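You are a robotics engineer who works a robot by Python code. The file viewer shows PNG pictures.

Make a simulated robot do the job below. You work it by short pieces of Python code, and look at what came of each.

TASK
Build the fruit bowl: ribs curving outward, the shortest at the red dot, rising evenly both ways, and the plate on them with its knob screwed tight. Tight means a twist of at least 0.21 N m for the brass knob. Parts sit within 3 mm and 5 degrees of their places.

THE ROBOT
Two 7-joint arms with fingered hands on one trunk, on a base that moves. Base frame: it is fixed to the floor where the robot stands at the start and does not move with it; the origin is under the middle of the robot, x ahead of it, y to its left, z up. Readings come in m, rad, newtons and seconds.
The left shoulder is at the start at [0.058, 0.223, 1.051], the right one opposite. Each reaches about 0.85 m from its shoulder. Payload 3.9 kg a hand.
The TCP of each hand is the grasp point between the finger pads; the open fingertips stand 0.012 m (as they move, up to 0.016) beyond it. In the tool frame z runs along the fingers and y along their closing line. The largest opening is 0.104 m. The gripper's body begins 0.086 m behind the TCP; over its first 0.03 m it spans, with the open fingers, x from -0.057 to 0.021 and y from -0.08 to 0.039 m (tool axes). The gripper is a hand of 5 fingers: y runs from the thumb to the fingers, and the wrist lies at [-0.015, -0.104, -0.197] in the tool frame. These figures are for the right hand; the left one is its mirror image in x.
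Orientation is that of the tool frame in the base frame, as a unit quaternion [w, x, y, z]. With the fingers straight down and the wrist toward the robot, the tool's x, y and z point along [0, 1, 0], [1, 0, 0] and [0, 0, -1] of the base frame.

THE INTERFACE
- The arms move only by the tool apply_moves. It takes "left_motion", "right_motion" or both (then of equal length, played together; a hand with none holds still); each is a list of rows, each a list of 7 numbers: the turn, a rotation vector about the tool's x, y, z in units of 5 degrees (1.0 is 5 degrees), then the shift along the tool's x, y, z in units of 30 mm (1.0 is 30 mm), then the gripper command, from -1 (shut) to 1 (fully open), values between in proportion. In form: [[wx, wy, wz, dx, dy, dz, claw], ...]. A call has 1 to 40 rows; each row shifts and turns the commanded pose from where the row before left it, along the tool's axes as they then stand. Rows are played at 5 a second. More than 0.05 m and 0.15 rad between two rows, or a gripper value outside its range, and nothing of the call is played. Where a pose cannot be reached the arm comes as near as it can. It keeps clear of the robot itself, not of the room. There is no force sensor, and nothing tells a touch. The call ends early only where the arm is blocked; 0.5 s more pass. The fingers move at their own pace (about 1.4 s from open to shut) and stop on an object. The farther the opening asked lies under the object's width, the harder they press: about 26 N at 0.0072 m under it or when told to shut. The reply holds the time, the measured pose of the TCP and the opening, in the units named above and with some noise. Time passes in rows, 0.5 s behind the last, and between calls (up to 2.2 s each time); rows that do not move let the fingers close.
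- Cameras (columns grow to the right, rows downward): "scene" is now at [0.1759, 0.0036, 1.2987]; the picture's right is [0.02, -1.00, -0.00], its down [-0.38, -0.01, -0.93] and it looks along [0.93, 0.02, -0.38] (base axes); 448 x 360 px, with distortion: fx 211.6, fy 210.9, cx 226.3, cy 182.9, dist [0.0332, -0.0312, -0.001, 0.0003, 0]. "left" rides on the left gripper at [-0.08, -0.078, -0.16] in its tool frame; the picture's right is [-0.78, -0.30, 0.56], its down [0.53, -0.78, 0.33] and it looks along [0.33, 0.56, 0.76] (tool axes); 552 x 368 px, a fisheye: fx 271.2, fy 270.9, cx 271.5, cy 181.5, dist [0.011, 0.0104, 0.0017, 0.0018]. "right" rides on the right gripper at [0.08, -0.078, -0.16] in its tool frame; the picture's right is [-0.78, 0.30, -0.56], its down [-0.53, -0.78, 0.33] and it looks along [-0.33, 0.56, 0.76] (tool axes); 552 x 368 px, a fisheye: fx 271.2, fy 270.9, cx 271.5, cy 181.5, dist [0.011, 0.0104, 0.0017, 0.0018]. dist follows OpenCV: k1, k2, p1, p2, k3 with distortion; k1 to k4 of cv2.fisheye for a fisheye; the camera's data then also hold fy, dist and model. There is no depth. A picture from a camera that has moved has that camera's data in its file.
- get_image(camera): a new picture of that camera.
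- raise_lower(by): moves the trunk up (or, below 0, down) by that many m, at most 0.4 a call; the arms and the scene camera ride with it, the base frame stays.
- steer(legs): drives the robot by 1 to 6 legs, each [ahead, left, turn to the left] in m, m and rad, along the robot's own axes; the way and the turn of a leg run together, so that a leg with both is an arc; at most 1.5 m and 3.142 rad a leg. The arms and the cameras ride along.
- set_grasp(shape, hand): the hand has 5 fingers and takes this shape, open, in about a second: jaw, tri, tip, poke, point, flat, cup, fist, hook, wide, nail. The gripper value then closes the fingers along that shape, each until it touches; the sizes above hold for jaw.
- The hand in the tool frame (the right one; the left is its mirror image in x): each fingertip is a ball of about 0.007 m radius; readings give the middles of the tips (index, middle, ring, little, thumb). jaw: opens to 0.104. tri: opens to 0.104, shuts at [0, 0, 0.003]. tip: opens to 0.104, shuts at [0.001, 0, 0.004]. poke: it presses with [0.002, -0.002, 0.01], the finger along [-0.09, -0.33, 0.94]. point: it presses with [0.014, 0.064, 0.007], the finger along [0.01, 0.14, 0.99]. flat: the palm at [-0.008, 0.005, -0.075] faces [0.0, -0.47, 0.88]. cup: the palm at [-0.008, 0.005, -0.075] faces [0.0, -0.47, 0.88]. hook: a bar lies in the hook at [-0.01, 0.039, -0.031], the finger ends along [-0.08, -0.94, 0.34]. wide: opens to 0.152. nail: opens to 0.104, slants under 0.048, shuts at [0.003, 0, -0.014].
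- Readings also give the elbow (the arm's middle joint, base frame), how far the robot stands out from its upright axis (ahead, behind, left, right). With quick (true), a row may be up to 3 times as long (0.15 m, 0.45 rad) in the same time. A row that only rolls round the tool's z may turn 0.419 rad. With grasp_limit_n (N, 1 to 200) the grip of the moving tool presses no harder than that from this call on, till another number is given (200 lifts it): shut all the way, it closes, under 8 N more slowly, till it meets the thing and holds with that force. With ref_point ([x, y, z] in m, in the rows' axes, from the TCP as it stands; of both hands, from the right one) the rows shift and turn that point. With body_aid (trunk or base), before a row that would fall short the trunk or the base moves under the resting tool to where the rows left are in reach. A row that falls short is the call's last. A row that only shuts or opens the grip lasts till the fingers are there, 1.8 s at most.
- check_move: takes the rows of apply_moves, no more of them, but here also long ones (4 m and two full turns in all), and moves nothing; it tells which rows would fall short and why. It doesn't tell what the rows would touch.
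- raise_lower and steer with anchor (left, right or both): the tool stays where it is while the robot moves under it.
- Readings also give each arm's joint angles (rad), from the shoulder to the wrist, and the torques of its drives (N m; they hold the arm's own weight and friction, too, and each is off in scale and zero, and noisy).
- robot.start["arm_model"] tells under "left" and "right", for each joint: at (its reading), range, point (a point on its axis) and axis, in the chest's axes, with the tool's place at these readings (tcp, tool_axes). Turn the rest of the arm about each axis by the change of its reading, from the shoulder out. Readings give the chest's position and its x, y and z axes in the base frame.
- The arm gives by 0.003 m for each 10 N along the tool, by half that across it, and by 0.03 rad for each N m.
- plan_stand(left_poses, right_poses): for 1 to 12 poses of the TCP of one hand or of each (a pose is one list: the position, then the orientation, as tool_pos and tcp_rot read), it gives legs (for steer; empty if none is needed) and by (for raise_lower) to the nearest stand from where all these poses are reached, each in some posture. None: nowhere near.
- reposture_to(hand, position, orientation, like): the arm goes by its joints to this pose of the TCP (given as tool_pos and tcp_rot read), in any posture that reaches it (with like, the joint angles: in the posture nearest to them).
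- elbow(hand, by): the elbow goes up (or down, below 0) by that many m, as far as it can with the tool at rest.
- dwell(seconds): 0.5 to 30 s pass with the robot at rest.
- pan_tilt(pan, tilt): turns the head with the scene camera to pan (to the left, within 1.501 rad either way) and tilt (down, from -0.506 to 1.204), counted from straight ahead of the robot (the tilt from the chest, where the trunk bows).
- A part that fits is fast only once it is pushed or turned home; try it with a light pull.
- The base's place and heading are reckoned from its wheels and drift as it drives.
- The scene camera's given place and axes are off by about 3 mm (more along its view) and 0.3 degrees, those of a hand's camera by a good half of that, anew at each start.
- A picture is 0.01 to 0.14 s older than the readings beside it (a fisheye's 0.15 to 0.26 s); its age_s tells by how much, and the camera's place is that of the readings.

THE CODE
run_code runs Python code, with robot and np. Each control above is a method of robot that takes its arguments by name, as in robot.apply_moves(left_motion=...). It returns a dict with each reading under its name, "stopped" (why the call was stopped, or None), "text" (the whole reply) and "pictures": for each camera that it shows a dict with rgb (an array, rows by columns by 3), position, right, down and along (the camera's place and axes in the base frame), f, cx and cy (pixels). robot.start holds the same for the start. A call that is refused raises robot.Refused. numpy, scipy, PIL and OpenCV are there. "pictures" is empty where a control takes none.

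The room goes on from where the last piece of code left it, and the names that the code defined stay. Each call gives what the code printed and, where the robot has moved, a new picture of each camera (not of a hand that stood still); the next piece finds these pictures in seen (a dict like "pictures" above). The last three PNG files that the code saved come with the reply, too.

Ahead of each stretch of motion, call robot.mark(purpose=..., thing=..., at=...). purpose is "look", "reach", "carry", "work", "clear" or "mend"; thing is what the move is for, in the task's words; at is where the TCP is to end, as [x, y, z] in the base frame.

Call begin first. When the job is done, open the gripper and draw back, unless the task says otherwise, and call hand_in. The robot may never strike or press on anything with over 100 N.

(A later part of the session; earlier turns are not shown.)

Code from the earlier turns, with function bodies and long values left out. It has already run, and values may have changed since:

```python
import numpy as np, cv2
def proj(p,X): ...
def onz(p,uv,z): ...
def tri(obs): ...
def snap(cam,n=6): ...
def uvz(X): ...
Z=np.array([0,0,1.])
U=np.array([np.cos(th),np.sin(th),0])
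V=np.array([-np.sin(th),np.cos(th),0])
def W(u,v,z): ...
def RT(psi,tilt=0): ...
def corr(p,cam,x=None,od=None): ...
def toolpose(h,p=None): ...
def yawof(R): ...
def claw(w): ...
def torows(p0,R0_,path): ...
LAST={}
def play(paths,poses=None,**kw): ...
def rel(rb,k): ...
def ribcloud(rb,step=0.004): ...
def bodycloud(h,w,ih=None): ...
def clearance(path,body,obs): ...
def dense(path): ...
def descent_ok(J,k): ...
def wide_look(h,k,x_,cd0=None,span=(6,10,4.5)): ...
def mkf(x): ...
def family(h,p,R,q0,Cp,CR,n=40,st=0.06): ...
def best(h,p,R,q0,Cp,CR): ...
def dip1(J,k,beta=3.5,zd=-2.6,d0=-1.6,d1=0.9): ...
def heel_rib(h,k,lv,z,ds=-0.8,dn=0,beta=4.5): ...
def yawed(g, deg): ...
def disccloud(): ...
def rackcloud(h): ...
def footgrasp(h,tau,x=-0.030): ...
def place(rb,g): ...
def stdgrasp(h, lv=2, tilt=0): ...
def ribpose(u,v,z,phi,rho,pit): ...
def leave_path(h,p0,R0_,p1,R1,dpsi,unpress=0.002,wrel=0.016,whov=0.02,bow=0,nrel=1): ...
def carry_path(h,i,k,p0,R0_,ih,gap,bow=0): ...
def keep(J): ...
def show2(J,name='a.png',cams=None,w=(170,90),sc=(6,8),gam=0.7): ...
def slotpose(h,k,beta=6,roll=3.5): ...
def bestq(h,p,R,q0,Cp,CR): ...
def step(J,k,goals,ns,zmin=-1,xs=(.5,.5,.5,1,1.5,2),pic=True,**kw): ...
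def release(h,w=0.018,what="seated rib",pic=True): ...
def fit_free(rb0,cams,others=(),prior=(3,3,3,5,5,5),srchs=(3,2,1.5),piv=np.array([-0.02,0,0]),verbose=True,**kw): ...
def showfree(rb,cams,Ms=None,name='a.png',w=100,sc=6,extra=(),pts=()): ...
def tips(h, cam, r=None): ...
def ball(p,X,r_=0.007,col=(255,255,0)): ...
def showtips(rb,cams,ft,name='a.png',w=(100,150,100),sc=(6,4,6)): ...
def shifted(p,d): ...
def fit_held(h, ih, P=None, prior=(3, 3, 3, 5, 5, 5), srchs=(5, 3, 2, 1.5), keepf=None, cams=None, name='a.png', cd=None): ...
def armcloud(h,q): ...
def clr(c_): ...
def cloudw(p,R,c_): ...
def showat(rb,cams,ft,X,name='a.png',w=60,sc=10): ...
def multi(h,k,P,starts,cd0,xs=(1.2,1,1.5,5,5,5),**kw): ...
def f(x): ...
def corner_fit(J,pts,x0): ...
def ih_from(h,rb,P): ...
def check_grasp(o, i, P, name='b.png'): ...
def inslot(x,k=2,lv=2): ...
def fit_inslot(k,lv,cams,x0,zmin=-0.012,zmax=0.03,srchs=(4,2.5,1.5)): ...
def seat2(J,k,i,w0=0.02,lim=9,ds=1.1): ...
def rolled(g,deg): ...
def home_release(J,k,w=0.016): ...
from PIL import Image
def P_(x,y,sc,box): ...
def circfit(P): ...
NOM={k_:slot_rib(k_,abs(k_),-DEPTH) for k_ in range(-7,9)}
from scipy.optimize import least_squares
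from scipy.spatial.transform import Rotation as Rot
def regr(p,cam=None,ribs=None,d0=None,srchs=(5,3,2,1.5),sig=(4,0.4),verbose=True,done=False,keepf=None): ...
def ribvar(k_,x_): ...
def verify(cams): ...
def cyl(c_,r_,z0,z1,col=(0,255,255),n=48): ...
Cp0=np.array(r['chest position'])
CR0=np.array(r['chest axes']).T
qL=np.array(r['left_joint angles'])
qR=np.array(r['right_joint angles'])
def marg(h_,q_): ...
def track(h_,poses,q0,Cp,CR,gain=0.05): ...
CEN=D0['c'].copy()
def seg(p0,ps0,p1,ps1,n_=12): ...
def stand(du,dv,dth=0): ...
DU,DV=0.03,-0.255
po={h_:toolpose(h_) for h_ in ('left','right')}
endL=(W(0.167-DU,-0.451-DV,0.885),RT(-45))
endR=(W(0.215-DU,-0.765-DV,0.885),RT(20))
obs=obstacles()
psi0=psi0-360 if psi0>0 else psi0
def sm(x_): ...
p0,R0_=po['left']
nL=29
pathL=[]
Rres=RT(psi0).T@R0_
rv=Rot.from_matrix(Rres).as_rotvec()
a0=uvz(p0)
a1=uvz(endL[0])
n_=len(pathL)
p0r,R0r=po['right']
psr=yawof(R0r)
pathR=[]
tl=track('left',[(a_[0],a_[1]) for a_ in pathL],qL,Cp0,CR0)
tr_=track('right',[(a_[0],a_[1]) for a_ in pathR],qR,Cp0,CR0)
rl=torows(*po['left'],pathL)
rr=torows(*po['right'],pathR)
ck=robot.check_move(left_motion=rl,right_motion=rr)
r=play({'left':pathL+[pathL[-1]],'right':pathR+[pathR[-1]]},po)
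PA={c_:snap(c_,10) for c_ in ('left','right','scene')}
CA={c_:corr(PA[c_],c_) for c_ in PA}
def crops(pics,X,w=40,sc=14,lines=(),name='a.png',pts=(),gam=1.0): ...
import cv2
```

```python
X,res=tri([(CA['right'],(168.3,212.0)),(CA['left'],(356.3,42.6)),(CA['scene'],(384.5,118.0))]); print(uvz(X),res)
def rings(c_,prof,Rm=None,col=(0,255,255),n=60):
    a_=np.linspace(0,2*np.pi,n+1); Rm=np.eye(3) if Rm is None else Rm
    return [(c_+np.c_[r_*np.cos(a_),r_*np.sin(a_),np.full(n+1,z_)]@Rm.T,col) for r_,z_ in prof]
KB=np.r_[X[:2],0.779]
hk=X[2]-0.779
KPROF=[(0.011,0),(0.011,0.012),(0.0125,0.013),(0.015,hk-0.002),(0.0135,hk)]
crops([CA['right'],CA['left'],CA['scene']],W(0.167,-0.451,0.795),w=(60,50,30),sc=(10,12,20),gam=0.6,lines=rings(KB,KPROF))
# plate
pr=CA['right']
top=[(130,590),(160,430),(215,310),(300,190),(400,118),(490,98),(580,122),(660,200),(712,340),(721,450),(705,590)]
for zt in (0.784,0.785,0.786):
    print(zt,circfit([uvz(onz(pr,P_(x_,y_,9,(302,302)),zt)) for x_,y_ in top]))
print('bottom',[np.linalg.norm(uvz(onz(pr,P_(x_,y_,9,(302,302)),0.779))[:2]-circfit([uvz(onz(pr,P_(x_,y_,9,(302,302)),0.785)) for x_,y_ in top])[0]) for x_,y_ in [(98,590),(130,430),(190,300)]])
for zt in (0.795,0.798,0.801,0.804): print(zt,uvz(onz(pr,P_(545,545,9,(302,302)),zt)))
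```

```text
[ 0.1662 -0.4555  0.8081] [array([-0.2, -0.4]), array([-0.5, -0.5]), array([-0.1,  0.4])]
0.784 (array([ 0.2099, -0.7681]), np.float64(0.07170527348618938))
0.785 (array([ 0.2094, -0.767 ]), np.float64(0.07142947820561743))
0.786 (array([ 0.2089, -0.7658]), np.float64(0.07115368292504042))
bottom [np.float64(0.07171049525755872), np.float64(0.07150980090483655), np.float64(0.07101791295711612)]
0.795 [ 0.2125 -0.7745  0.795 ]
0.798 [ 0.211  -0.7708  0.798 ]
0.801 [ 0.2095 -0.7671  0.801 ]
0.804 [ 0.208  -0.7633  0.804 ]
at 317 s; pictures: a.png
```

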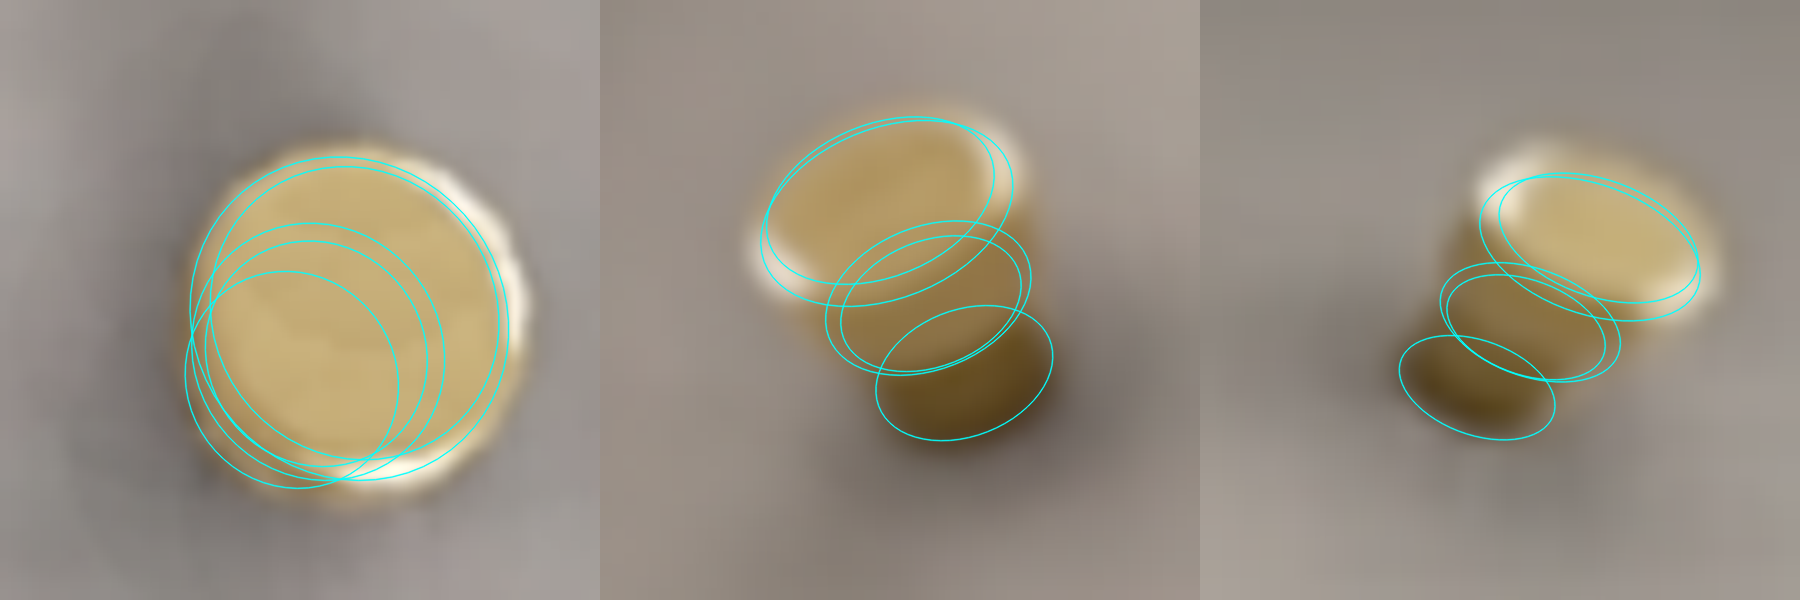

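```python
KB=W(0.1665,-0.456,0.779); PB=W(0.2094,-0.767,0.779)
hd=-0.243
d=DU*U+DV*V
leg=[float(d[0]*np.cos(hd)+d[1]*np.sin(hd)),float(-d[0]*np.sin(hd)+d[1]*np.cos(hd)),0.0]
print(leg)
robot.mark(purpose='reach',thing='plate and brass knob',at=list(map(float,PB+Z*0.106)))
r=robot.steer(legs=[leg]); LAST['r']=r
print(r['stopped'],r['robot x, y, heading'])
r=robot.set_grasp(shape='tri',hand='right'); r=robot.set_grasp(shape='tri',hand='left'); LAST['r']=r
print(r['text'])
```

```text
[0.02787549422828186, -0.2552409779434506, 0.0]
None [0.5766, 0.1086, -0.241]
clock: 321.6
left_tool_pos: [1.1143, -0.2335, 0.8868]
left_tcp_rot: [0.002, 0.965, 0.261, -0.001]
left_width: 0.0956
left_shape: tri
left_fingertips: [[-0.0081, 0.0554, 0.0043], [0.0104, 0.0551, 0.0038], [0.0247, -0.0063, -0.0557], [0.0366, -0.0074, -0.0613], [0.0003, -0.0597, 0.0014]]
left_joint angles: [1.859, -0.187, -1.665, 0.878, 1.543, -0.932, 0.325]
left_joint torques: [17.18, 0.26, 5.68, -0.61, -0.2, 0.63, -0.11]
left_elbow: [0.9723, 0.1528, 1.0873]
right_tool_pos: [1.0834, -0.5493, 0.8852]
right_tcp_rot: [-0.002, 0.672, 0.741, -0.002]
right_width: 0.1015
right_shape: tri
right_fingertips: [[0.0075, 0.0588, 0.0031], [-0.0089, 0.0584, 0.0034], [-0.025, -0.0073, -0.0559], [-0.0352, -0.0091, -0.0624], [-0.0002, -0.0591, 0.0018]]
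right_joint angles: [2.046, 0.904, -2.157, 0.735, -0.78, 0.967, 2.414]
right_joint torques: [13.96, -4.09, 4.31, -2.27, 0.17, -0.58, 0.01]
right_elbow: [0.7199, -0.4132, 1.1051]
trunk travel left (down, up): [-0.175, 0.217]
robot x, y, heading: [0.5766, 0.1086, -0.241]
stands out: [0.729, 0.423, 0.284, 0.618]
chest position: [0.596, 0.0984, 1.0559]
chest axes: [[0.9562, -0.2383, -0.1699], [0.2422, 0.9702, 0.0028], [0.1642, -0.0439, 0.9855]]
head pan, tilt: [0.002, 0.848]
at 322 s; pictures: scene, right, left
```

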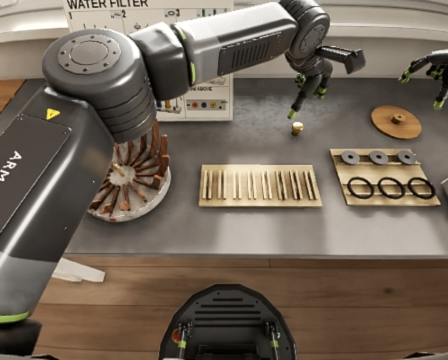

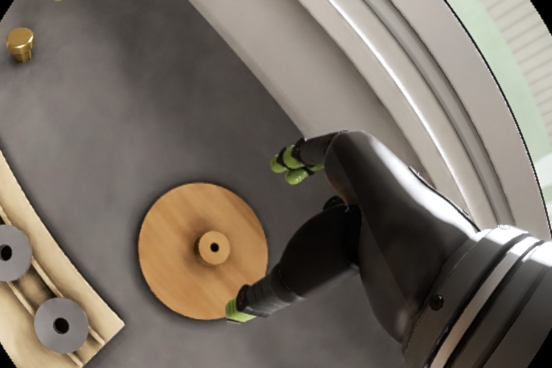

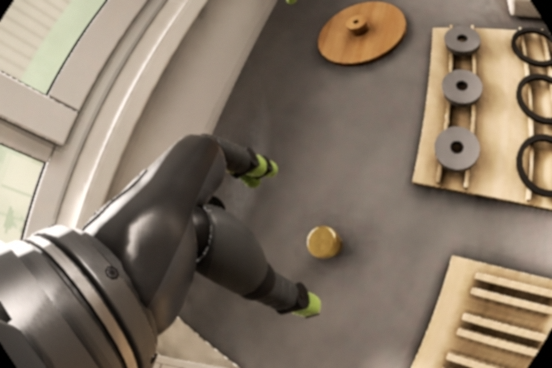

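```python
PBs={c_:snap(c_,10) for c_ in ('left','right','scene')}
CB={c_:corr(PBs[c_],c_) for c_ in PBs}
KPROF=[(0.0115,0),(0.0115,0.012),(0.0135,0.013),(0.016,0.028),(0.0145,0.030)]
PPROF=[(0.0714,0),(0.0714,0.006),(0.015,0.006),(0.015,0.022),(0.0045,0.022)]
print(crops([CB['left'],CB['right'],CB['scene']],KB+Z*0.015,w=(60,50,30),sc=(10,12,20),gam=0.8,lines=rings(KB,KPROF)))
print(crops([CB['right'],CB['left'],CB['scene']],PB+Z*0.012,w=(150,100,60),sc=(6,6,8),gam=0.8,lines=rings(PB,PPROF),name='b.png'))
print(crops([CB['right'],CB['left'],CB['scene']],PB+Z*0.018,w=(50,30,20),sc=(14,20,25),gam=0.8,name='c.png'))
```

```text
[(297, 216, 10), (-5, 19, 12), (280, 114, 20)]
[(135, 172, 6), (309, -23, 6), (367, 89, 8)]
[(187, 221, 14), (342, 10, 20), (388, 108, 25)]
at 322 s; pictures: a.png, b.png, c.png
```

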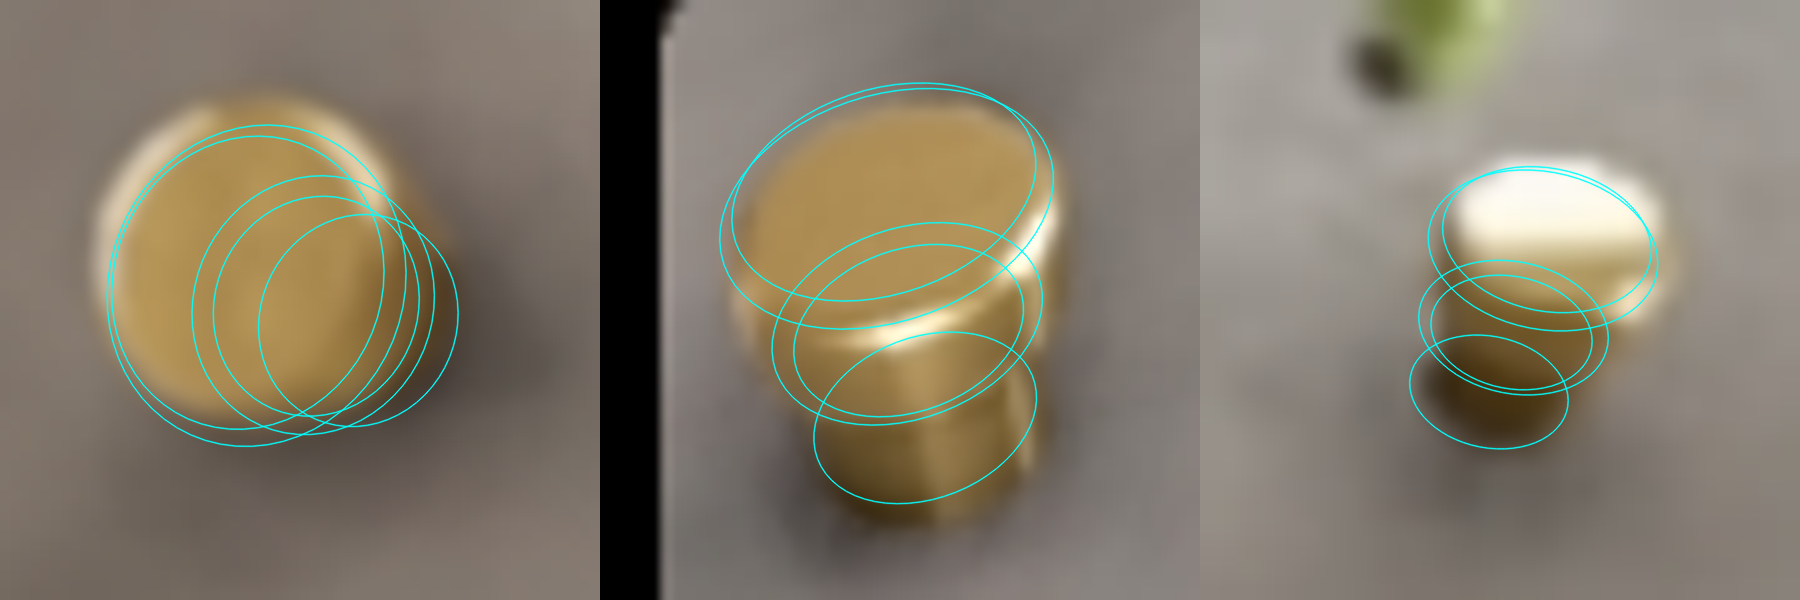

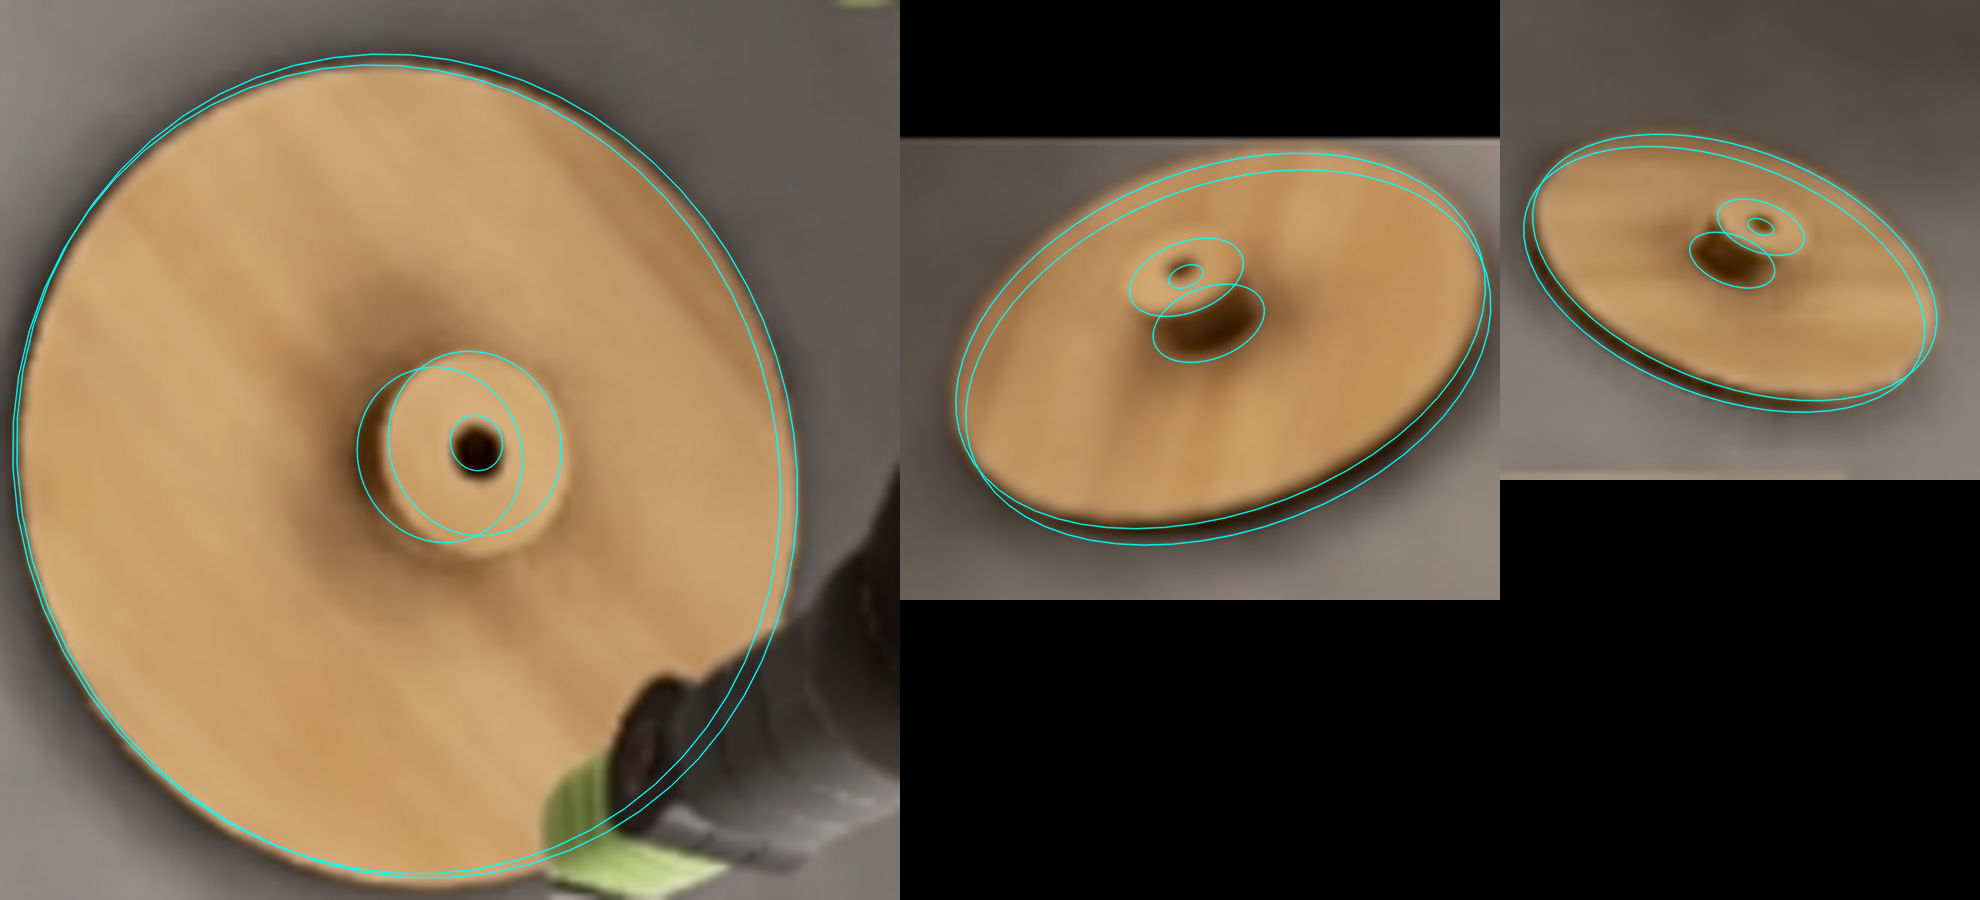

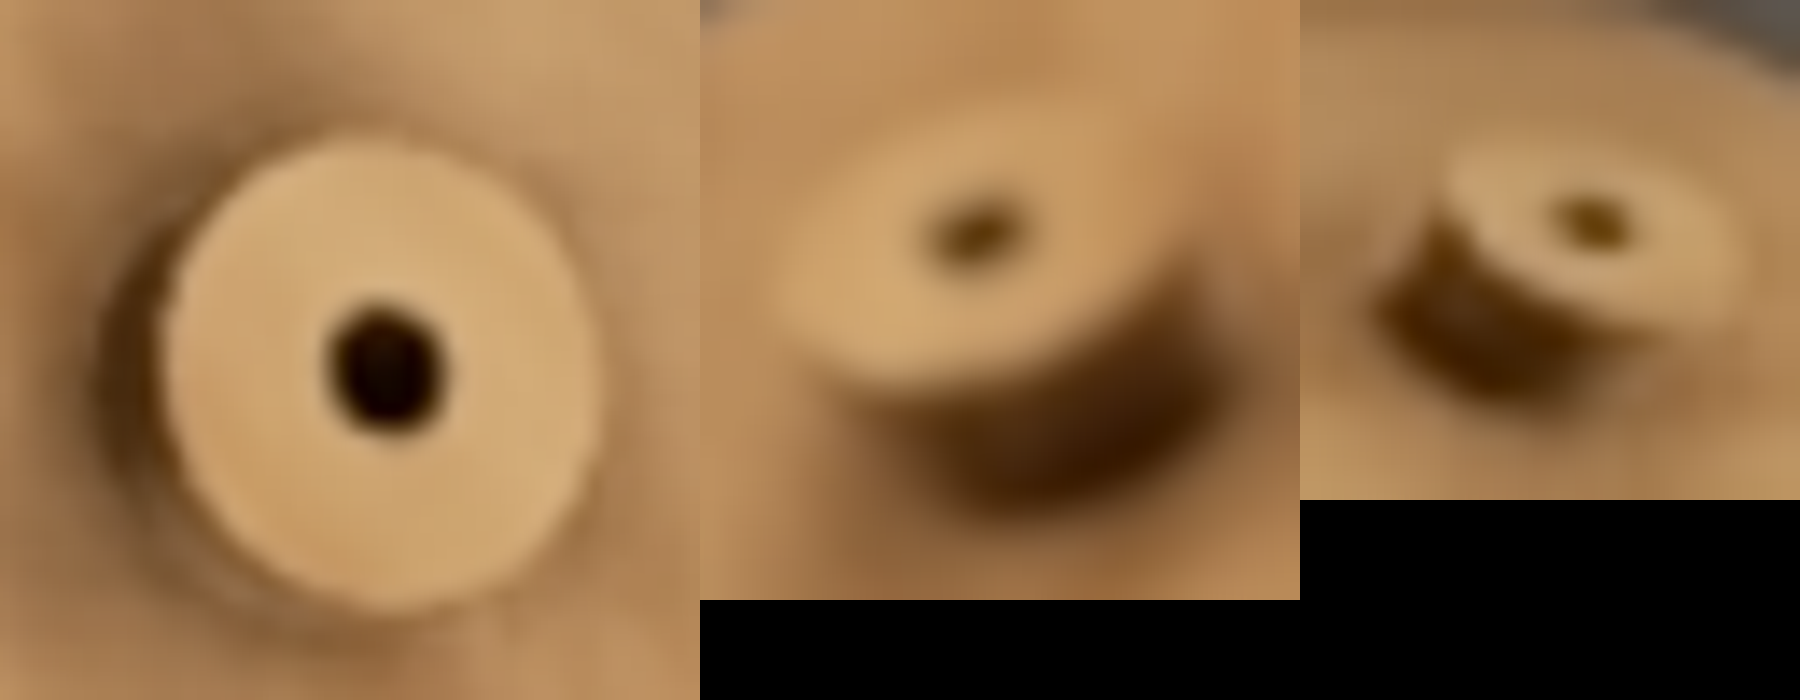

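```python
Xh=onz(CB['right'],(214.18,246.96),0.801); Xk=onz(CB['left'],P_(243,255,10,(297,216)),0.8085)
print(uvz(Xh),uvz(Xk))
print(uvz(tri([(CB['right'],(214.18,246.96)),(CB['left'],P_(977-700,235,20,(342,10))),(CB['scene'],P_(1595-1300,224,25,(388,108)))])[0]))
po={h_:toolpose(h_) for h_ in ('left','right')}
RLg=RT(-45); RRg=RT(20)
gL=np.r_[Xk[:2],0.779+0.021+0.004]-RLg@np.array([0.0012,0.0005,0])
gR=np.r_[Xh[:2],0.7992]-RRg@np.array([-0.001,0.0005,0])
pa={}
for h_,g_,Rg in (('left',gL,RLg),('right',gR,RRg)):
    p0,R0_=po[h_]
    fs=[0.1,0.32,0.58,0.8,0.94,1,1,1]; fxy=[0.3,0.7,0.95,1,1,1,1,1]; ws=[0.085,0.07,0.058,0.05,0.05,0.05,0.05,0.05]
    pa[h_]=[(np.r_[p0[:2]+(g_[:2]-p0[:2])*b_,p0[2]+(g_[2]-p0[2])*a_],Rg,claw(w_)) for a_,b_,w_ in zip(fs,fxy,ws)]
robot.mark(purpose='reach',thing='plate (by its hub) and brass knob',at=list(map(float,gR)))
r=play(pa,po)
print(r['stopped'],r['left_fingertips'],r['right_fingertips'],r['left_joint angles'],r['right_joint angles'])
```

```text
[ 0.2084 -0.7683  0.801 ] [ 0.1678 -0.4584  0.8085]
[ 0.2092 -0.7675  0.8025]
left at [ 166.2 -459.   802.5] off mm [-0.39 -0.06 -1.54] deg [-0.02  0.07 -0.02] w 0.05
right at [ 209.4 -768.3  799.6] off mm [ 1.82 -0.83  0.37] deg [ 0.01 -0.1  -0.1 ] w 0.0494
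None [[-0.009, 0.0324, 0.004], [0.0089, 0.0324, 0.0041], [0.0247, -0.0063, -0.0557], [0.0366, -0.0078, -0.0614], [-0.0004, -0.0333, 0.0034]] [[0.0095, 0.0326, 0.0038], [-0.0086, 0.0319, 0.0041], [-0.025, -0.0073, -0.0559], [-0.0374, -0.0084, -0.0611], [-0.0004, -0.0322, 0.0024]] [1.681, -0.211, -1.665, 0.838, 1.379, -0.85, 0.347] [1.868, 0.934, -2.115, 0.785, -0.738, 0.805, 2.347]
at 324 s; pictures: scene, right, left
```

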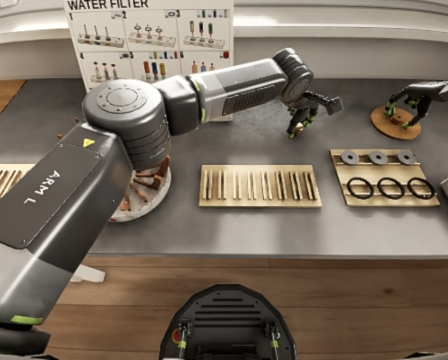

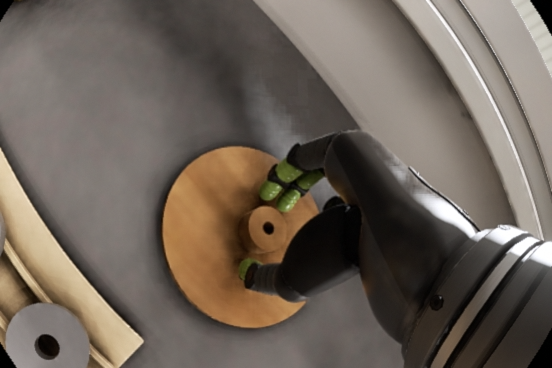

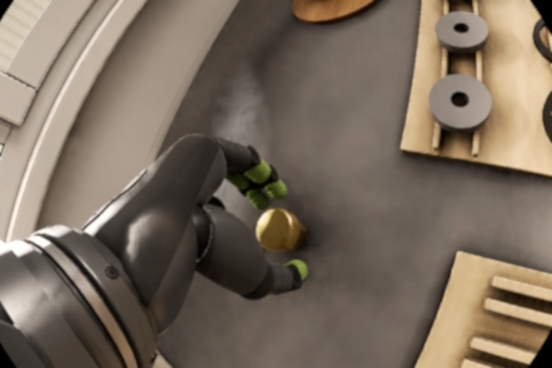

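```python
PCs={c_:snap(c_,8) for c_ in ('left','right')}
CC={c_:corr(PCs[c_],c_) for c_ in PCs}
PPROF=[(0.0714,0),(0.0714,0.006),(0.0165,0.006),(0.0165,0.022),(0.0044,0.022)]
KPROF=[(0.0115,0),(0.0115,0.012),(0.0135,0.013),(0.016,0.027),(0.0145,0.0295)]
KB=np.r_[Xk[:2],0.779]; PB=np.r_[Xh[:2],0.779]
def tiplines(h_,cam,P=None):
    tp,tR=toolpose(h_); ft=np.array(LAST['r'][h_+'_fingertips'])
    return [ball(cam,tp+tR@ft[i_]) for i_ in (0,1,4)]
print(crops([CC['left']],KB+Z*0.02,w=110,sc=8,gam=0.8,lines=rings(KB,KPROF)+tiplines('left',CC['left'])))
print(crops([CC['right']],PB+Z*0.012,w=200,sc=5,gam=0.8,lines=rings(PB,PPROF)+tiplines('right',CC['right']),name='b.png'))
for h_,X_ in (('left',KB),('right',PB)):
    tp,tR=toolpose(h_); print(h_,(tR.T@(X_-tp)*1000).round(1))
```

```text
[(224, 175, 8)]
[(158, 132, 5)]
left [ 1.5  0.7 23.5]
right [ 0.4 -1.  20.6]
at 324 s; pictures: a.png, b.png
```

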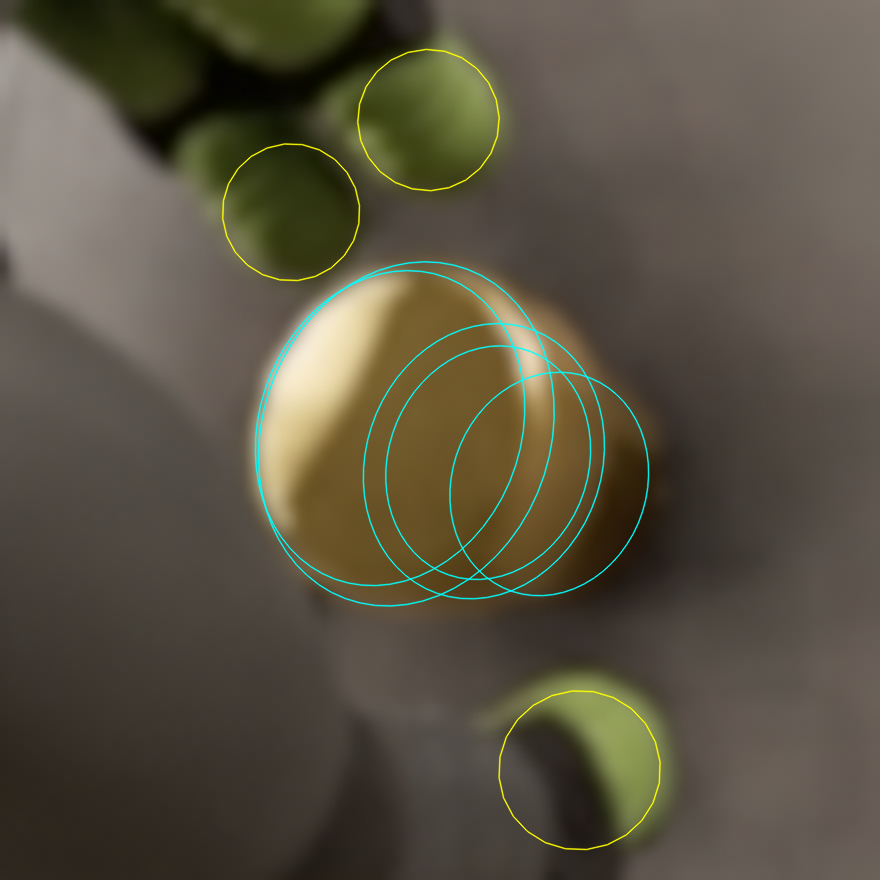

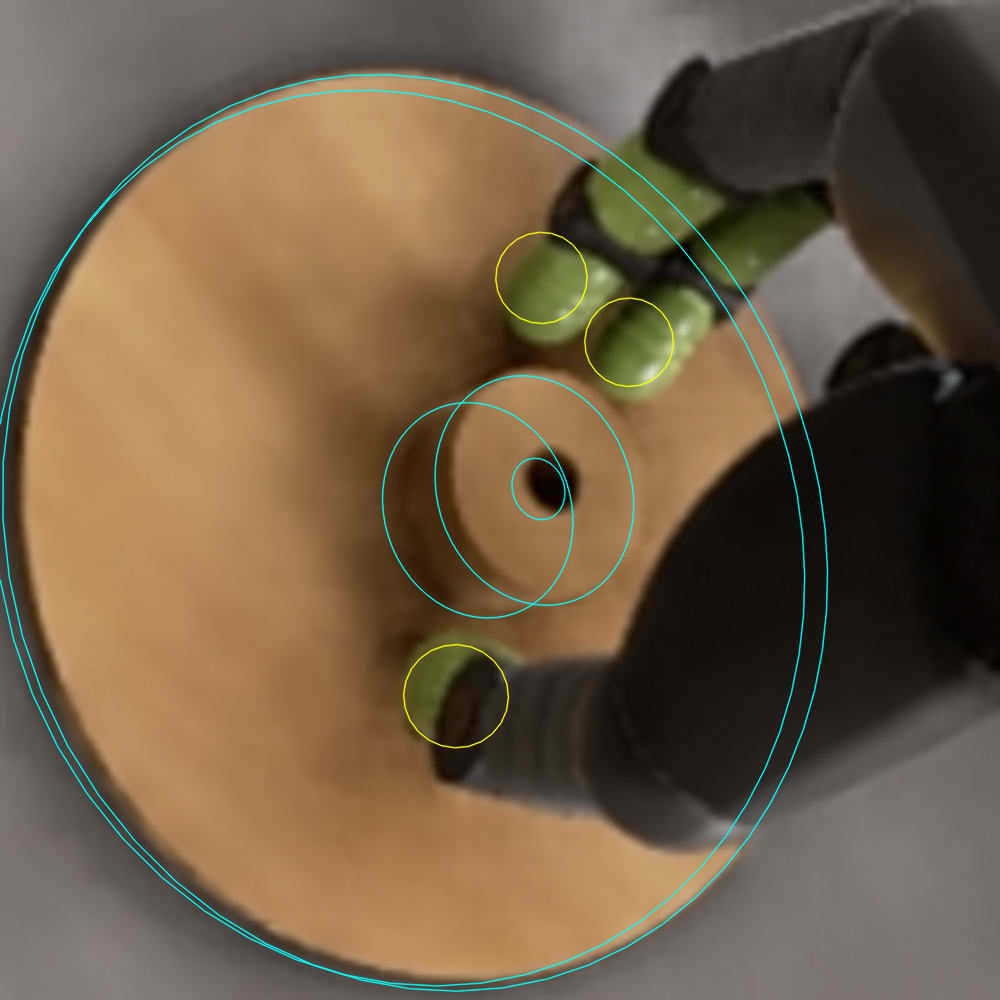

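```python
r=robot.apply_moves(left_motion=[[0,0,0,0,0,0,-1]],right_motion=[[0,0,0,0,0,0,-1]],grasp_limit_n=12); LAST['r']=r
print(r['stopped'],r['left_width'],r['right_width'],r['left_fingertips'],r['right_fingertips'])
print(r['left_joint torques'],r['right_joint torques'])
PCs={c_:snap(c_,8) for c_ in ('left','right','scene')}
CC={c_:corr(PCs[c_],c_) for c_ in PCs}
PG={h_:toolpose(h_) for h_ in ('left','right')}
print(crops([CC['left']],KB+Z*0.02,w=110,sc=8,gam=0.8,lines=rings(KB,KPROF)+tiplines('left',CC['left'])))
print(crops([CC['right']],PB+Z*0.012,w=200,sc=5,gam=0.8,lines=rings(PB,PPROF)+tiplines('right',CC['right']),name='b.png'))
```

```text
None 0.0246 0.0229 [[-0.009, 0.0171, 0.0043], [0.0096, 0.0192, 0.0041], [0.0242, -0.0075, -0.0579], [0.036, -0.0087, -0.0632], [-0.0001, -0.0219, 0.0036]] [[0.0092, 0.0211, 0.0044], [-0.009, 0.0197, 0.0035], [-0.026, -0.0066, -0.0559], [-0.0366, -0.0079, -0.0623], [0.0, -0.021, 0.0043]]
[17.06, -1.62, 5.7, -0.15, -0.18, 0.56, -0.17] [12.32, -2.37, 4.44, -1.73, 0.15, -0.5, -0.1]
[(223, 175, 8)]
[(157, 133, 5)]
at 325 s; pictures: scene, right, left, a.png, b.png
```

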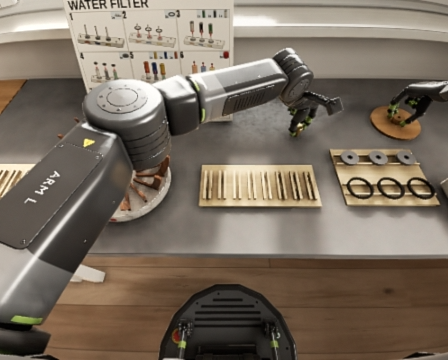

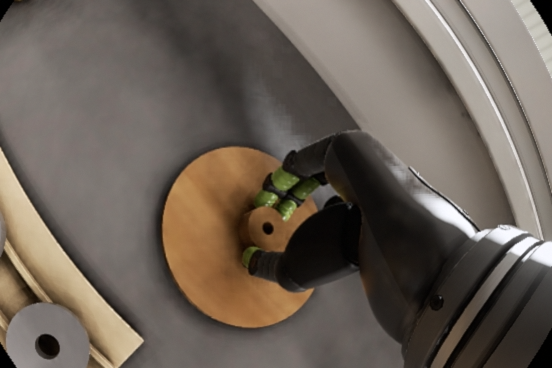

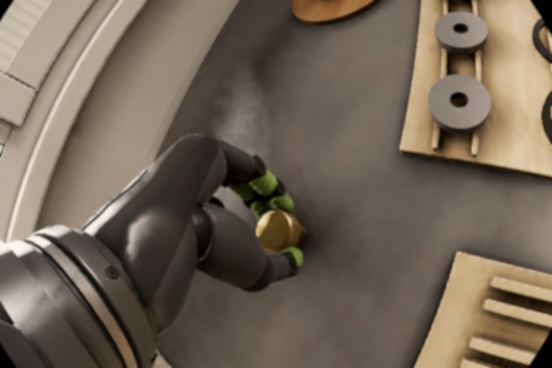

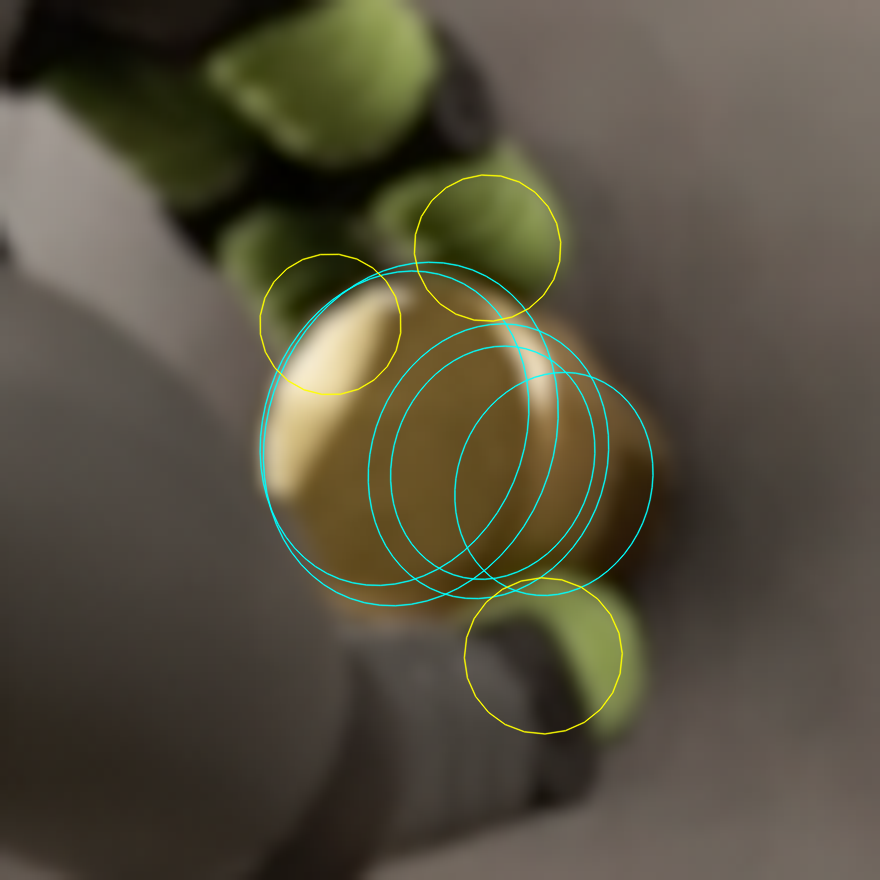

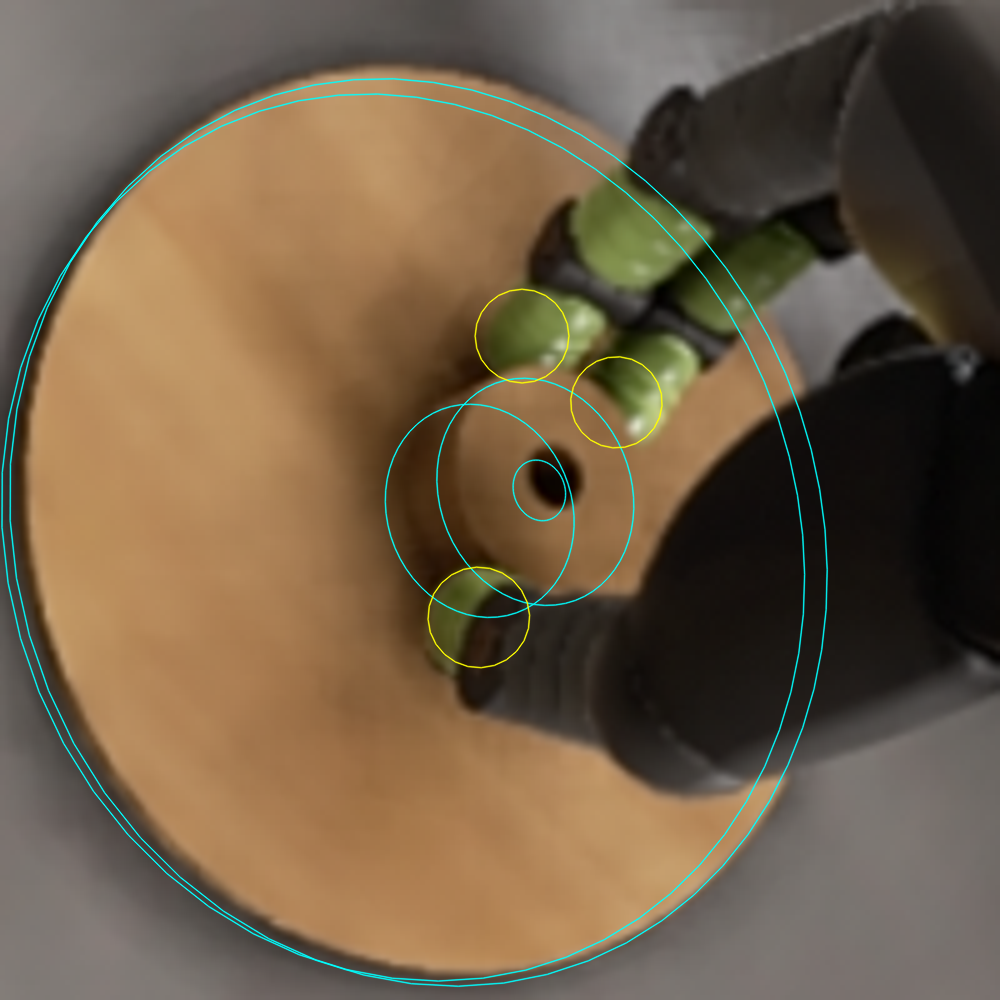

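```python
from scipy.ndimage import map_coordinates
def feat(p_):
    a_=np.asarray(p_['rgb'],float); return a_
def projN(p_,X): 
    q_=proj(p_,X)
    return np.asarray(q_)
print(np.shape(projN(CC['right'],np.array([PB,PB+Z*0.01]))))
def ringpts(c_,Rm,r_,z_,a_): return c_+np.c_[r_*np.cos(a_),r_*np.sin(a_),np.full(len(a_),z_)]@Rm.T
def meas_ring(p_,c_,Rm,r_,z_,srch=3,n=120,sign=1,cmin=15,chan=(0.8,0.4,-0.6),mask=None,inner=None):
    """edge points on a ring; sign=+1: inside brighter"""
    a_=np.linspace(0,2*np.pi,n,endpoint=False)
    q_=projN(p_,ringpts(c_,Rm,r_,z_,a_)); t_=projN(p_,ringpts(c_,Rm,r_,z_,a_+0.01))-q_
    t_/=np.linalg.norm(t_,axis=1)[:,None]; nn=np.c_[t_[:,1],-t_[:,0]]
    qo=projN(p_,ringpts(c_,Rm,r_*1.05,z_,a_)); nn*=np.sign(((qo-q_)*nn).sum(1))[:,None]
    img=np.asarray(p_['rgb'],float); F=img@np.array(chan); H,Wd=F.shape
    s_=np.arange(-srch-2,srch+2.01,0.25); out=[]
    for i_ in range(n):
        if not(4<q_[i_,0]<Wd-5 and 4<q_[i_,1]<H-5): continue
        if mask is not None and not mask(q_[i_],a_[i_]): continue
        pr_=0
        for o_ in (-0.7,0,0.7):
            P2=q_[i_]+o_*t_[i_]+s_[:,None]*nn[i_]
            pr_=pr_+map_coordinates(F,[P2[:,1],P2[:,0]],order=3 if False else 1,mode='nearest')/3
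        g_=sign*(pr_[:-6]-pr_[6:]); sg=s_[3:-3]; ok=np.abs(sg)<=srch
        j_=np.argmax(np.where(ok,g_,-1e9))
        if g_[j_]<cmin or abs(sg[j_])>=srch-0.01: continue
        lo=max(j_-4,0); hi=min(j_+5,len(g_)); wv=np.clip(g_[lo:hi]-0.5*g_[j_],0,None)
        e_=(wv*sg[lo:hi]).sum()/wv.sum()
        P2=q_[i_]+(e_-2.2)*nn[i_]
        col=np.array([map_coordinates(img[...,k2],[[P2[1]],[P2[0]]],order=1)[0] for k2 in range(3)])
        if inner is not None and not inner(col): continue
        out.append(np.r_[a_[i_],q_[i_]+e_*nn[i_],nn[i_],g_[j_]])
    return np.array(out).reshape(-1,6)
def ring_res(p_,c_,Rm,r_,z_,M):
    if not len(M): return np.zeros(0)
    a_=M[:,0].copy()
    q_=projN(p_,ringpts(c_,Rm,r_,z_,a_))
    return ((q_-M[:,1:3])*M[:,3:5]).sum(1)
woodc=lambda c3: c3[0]>110 and c3[0]-c3[2]>45 and c3[0]>c3[1]+12 and c3[1]>0.62*c3[0]
I3=np.eye(3)
views=[(CA['right'],0),(CB['right'],1),(CB['left'],1),(CB['scene'],1),(CC['right'],2)]
for p_,g_ in views:
    x_=np.r_[PB[:2],0.0714,0.022]
    for s_ in (5,2.5,1.5):
        c3=np.r_[x_[:2],0.779]
        M1=meas_ring(p_,c3,I3,x_[2],0.006,srch=s_,inner=woodc)
        M2=meas_ring(p_,c3,I3,0.0044,x_[3],srch=min(s_,3),n=24,sign=-1)
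        fun=lambda y_: np.r_[ring_res(p_,np.r_[y_[:2],0.779],I3,y_[2],0.006,M1),ring_res(p_,np.r_[y_[:2],0.779],I3,0.0044,y_[3],M2),(y_[3]-0.022)*100]/0.3
        x_=least_squares(fun,x_,loss='cauchy',x_scale=1e-3).x
    print(uvz(np.r_[x_[:2],0]).round(4),'r %.2f hub %.2f'%(x_[2]*1e3,x_[3]*1e3),len(M1),len(M2),'med %.2f'%np.median(np.abs(fun(x_)*0.3)),'hole bias px %.2f'%(ring_res(p_,np.r_[x_[:2],0.779],I3,0.0044,x_[3],M2).mean() if len(M2) else 0))
```

```text
(2, 2)
[ 0.2089 -0.7663  0.    ] r 71.03 hub 22.36 62 14 med 0.08 hole bias px 0.23
[ 0.2082 -0.7683  0.    ] r 70.90 hub 22.34 103 24 med 0.06 hole bias px 0.17
[ 0.2108 -0.7698  0.    ] r 71.40 hub 22.44 102 24 med 0.09 hole bias px 0.26
[ 0.2106 -0.768   0.    ] r 70.40 hub 22.39 120 24 med 0.05 hole bias px -0.02
[ 0.2116 -0.7686  0.    ] r 71.71 hub 22.58 89 24 med 0.07 hole bias px -0.10
at 325 s; pictures: none, as the robot has not moved
```

```python
r=LAST['r']
Cp1=np.array(r['chest position']); CR1=np.array(r['chest axes']).T
qL=np.array(r['left_joint angles']); qR=np.array(r['right_joint angles'])
po={h_:toolpose(h_) for h_ in ('left','right')}
# how far has the bowl moved in the odometry frame?
RS=regr(PBs['scene'],'scene',srchs=(4,3,2,1.5),sig=(6,0.4))
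print('bowl seen offset',(onz(CB['scene'],proj(RS,CEN),CEN[2])-CEN)@np.c_[U,V]*1000)
IHP=dict(p=po['right'][1].T@(W(0.2110,-0.7686,0.7795)-po['right'][0]),R=po['right'][1].T@I3); print(IHP['p']*1000)
from scipy.interpolate import PchipInterpolator as PC_
def wpath(ts,pts,psis,n_,g):
    f_=PC_(ts,np.c_[np.array(pts),psis],axis=0)
    return [(W(*a_[:3]),RT(a_[3]),g) for a_ in f_(np.arange(1,n_+1))]
a0=uvz(po['left'][0]); b0_=uvz(po['right'][0])
RRp=RT(95); tR_=uvz(np.r_[CEN[:2],0.854+0.010]-RRp@IHP['p'])
nrow=34
pathL=wpath([0,1,2,5,8,14,20,24,26,34],[a0,a0+[0,0,0.008],a0+[0,0,0.028],(0.15,-0.41,0.905),(0.115,-0.32,0.952),(0.03,-0.10,0.965),(-0.055,0.12,0.945),(-0.083,0.185,0.89),(-0.085,0.19,0.872),(-0.085,0.19,0.872)],[-45,-45,-45,-45,-45,-46,-48,-50,-50,-50],nrow,-1)
pathR=wpath([0,1,2,5,8,16,23,26,28,31,33,34],[b0_,b0_+[0,0,0.008],b0_+[0,0,0.026],(0.195,-0.725,0.89),(0.168,-0.63,0.93),(0.083,-0.33,0.955),(0.014,-0.07,0.957),tR_+[0.001,-0.005,0.066],tR_+[0,0,0.045],tR_+[0,0,0.012],tR_+[0,0,0.001],tR_],[20,20,20,25,35,65,90,95,95,95,95,95],nrow,-1)
pa={'left':pathL+[pathL[-1]]*2,'right':pathR+[pathR[-1]]*2}
obs=np.vstack([ribcloud(NOM[k_],0.003) for k_ in NOM])
aa=np.linspace(0,2*np.pi,90)
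platecl=np.vstack([ringpts(np.zeros(3),I3,r_,z_,aa) for r_,z_ in [(0.0714,0),(0.0714,0.006),(0.06,0),(0.045,0)]])@IHP['R'].T+IHP['p']
knobcl=np.vstack([ringpts(np.zeros(3),I3,r_,z_,aa[::5]) for r_,z_ in [(0.012,0.024),(0.016,0),(0.006,0.024)]])
print('plate',np.round(clearance(dense(pathR),platecl,obs)*1000)[::4])
print('rhand',clearance(dense(pathR),bodycloud('right',0.03),obs).min(),'left',clearance(dense(pathL),np.vstack([knobcl,bodycloud('left',0.03)]),obs).min())
tl=track('left',[(a_[0],a_[1]) for a_ in pathL],qL,Cp1,CR1); tr_=track('right',[(a_[0],a_[1]) for a_ in pathR],qR,Cp1,CR1)
print([(float(round(x_[2],2)),x_[3]) for x_ in tl[::3]]); print([(float(round(x_[2],2)),x_[3]) for x_ in tr_[::3]])
print(min(np.linalg.norm(a_[0]-b_[0]) for a_,b_ in zip(pathL,pathR)))
rl=torows(*po['left'],pa['left']); rr=torows(*po['right'],pa['right'])
print(np.linalg.norm(np.array(rl)[:,3:6],axis=1).round(1)*30,np.linalg.norm(np.array(rr)[:,3:6],axis=1).round(1)*30)
print(robot.check_move(left_motion=rl,right_motion=rr)['text'])
```

```text
regr scene d [ 1.66  2.92 -0.57  0.28 -0.14  0.11] n 248 med 0.31
bowl seen offset [-0.4958 -2.8869]
[-1.6359  1.2933 22.382 ]
Traceback (most recent call last):
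  File "code215", line 23, in <module>
    print('plate',np.round(clearance(dense(pathR),platecl,obs)*1000)[::4])
                           ~~~~~~~~~^^^^^^^^^^^^^^^^^^^^^^^^^^
  File "code39", line 54, in clearance
    T=cKDTree(obs);return np.array([(T.query(p+body[:,:3]@R.T)[0]-body[:,3]-0.0025).min() for p,R,g in path])
                                                                  ~~~~^^^^^
IndexError: index 3 is out of bounds for axis 1 with size 3
at 325 s; pictures: none, as the robot has not moved
```

```python
platecl=np.c_[platecl[:,:3],np.zeros(len(platecl))]; knobcl=np.c_[knobcl[:,:3],np.zeros(len(knobcl))]
print(uvz(po['right'][0]),uvz(po['left'][0]),LAST['r']['right_tool_pos'])
print('plate',np.round(clearance(dense(pathR),platecl,obs)*1000)[::4])
print('rhand',clearance(dense(pathR),bodycloud('right',0.03),obs).min(),'left',clearance(dense(pathL),np.vstack([knobcl,bodycloud('left',0.03)]),obs).min())
tl=track('left',[(a_[0],a_[1]) for a_ in pathL],qL,Cp1,CR1); tr_=track('right',[(a_[0],a_[1]) for a_ in pathR],qR,Cp1,CR1)
print([(float(round(x_[2],2)),x_[3]) for x_ in tl[::3]]); print([(float(round(x_[2],2)),x_[3]) for x_ in tr_[::3]])
print(min(np.linalg.norm(a_[0]-b_[0]) for a_,b_ in zip(pathL,pathR)))
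rl=torows(*po['left'],pa['left']); rr=torows(*po['right'],pa['right'])
print(np.linalg.norm(np.array(rl)[:,3:6],axis=1).round(1)*30,np.linalg.norm(np.array(rr)[:,3:6],axis=1).round(1)*30)
print(robot.check_move(left_motion=rl,right_motion=rr)['text'])
```

```text
[ 0.2092 -0.7675  0.8019] [ 0.1658 -0.4591  0.8026] [1.0788, -0.5471, 0.8004]
plate [601. 598. 589. 570. 548. 521. 486. 449. 413. 376. 337. 298. 258. 219. 180. 142. 104.  67.  40.  29.  23.  22.  22.  26.  39.  47.  47.  46.  42.  39.  35.
  32.  30.  30.]
rhand 0.04513543290949316 left 0.03954862292372138
[(0.19, 2), (0.31, 2), (0.59, 2), (0.79, 4), (0.55, 4), (0.44, 4), (0.49, 4), (0.58, 4), (0.62, 4), (0.63, 4), (0.63, 4), (0.63, 4)]
[(0.51, 3), (0.49, 7), (0.34, 7), (0.22, 7), (0.16, 7), (0.2, 7), (0.31, 7), (0.4, 7), (0.2, 2), (0.15, 2), (0.16, 2), (0.16, 2)]
0.20951650044871778
[ 9. 21. 27. 33. 33. 33. 39. 36. 36. 39. 39. 42. 42. 39. 42. 45. 45. 42. 36. 30. 27. 27. 24. 15. 12.  6.  0.  0.  0.  0.  0.  0.  0.  0.  0.  0.] [ 9. 18. 21. 27. 27. 30. 39. 39. 36. 39. 39. 39. 39. 39. 39. 39. 39. 42. 42. 42. 39. 36. 30. 27. 24. 12.  9. 12. 12. 12.  9.  6.  3.  0.  0.  0.]
every row is in reach
left fingertips at the last pose, as now bent (base frame): [[1.03, 0.435, 0.868], [1.047, 0.441, 0.868], [1.05, 0.472, 0.93], [1.06, 0.477, 0.936], [1.021, 0.474, 0.869]]
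right fingertips at the last pose, as now bent (base frame): [[1.055, 0.271, 0.88], [1.072, 0.266, 0.88], [1.084, 0.238, 0.94], [1.096, 0.235, 0.946], [1.057, 0.229, 0.88]]
at 325 s; pictures: scene
```

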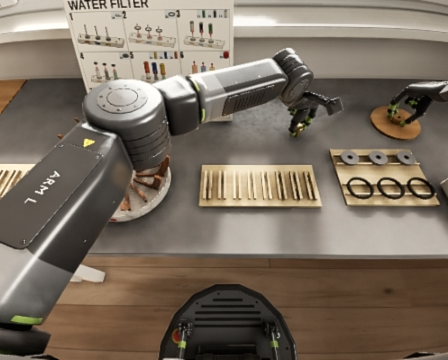

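```python
robot.mark(purpose='carry',thing='plate over the stud (knob rides along in the left hand)',at=list(map(float,pathR[-1][0])))
r=play(pa,po)
print(r['stopped'],r['left_width'],r['right_width'],r['left_joint angles'],r['right_joint angles'],r['left_joint torques'],r['right_joint torques'])
```

```text
left at [-85.5 191.6 870.3] off mm [-0.5   1.62 -1.74] deg [ 0.21  0.   -0.06] w 0.0206
right at [ -5.   -2.7 884.6] off mm [-0.09  0.41 -1.74] deg [ 0.18  0.1  -0.16] w 0.0211
None 0.0206 0.0211 [1.803, 1.813, -1.56, 1.916, 2.047, -1.196, -0.85] [1.902, -0.19, -1.688, 1.169, -1.124, 0.885, 2.74] [3.04, -1.92, 7.66, 0.31, 0.61, 0.45, -0.17] [14.28, 1.85, 6.7, -1.76, 0.14, -0.77, -0.08]
at 333 s; pictures: scene, right, left
```

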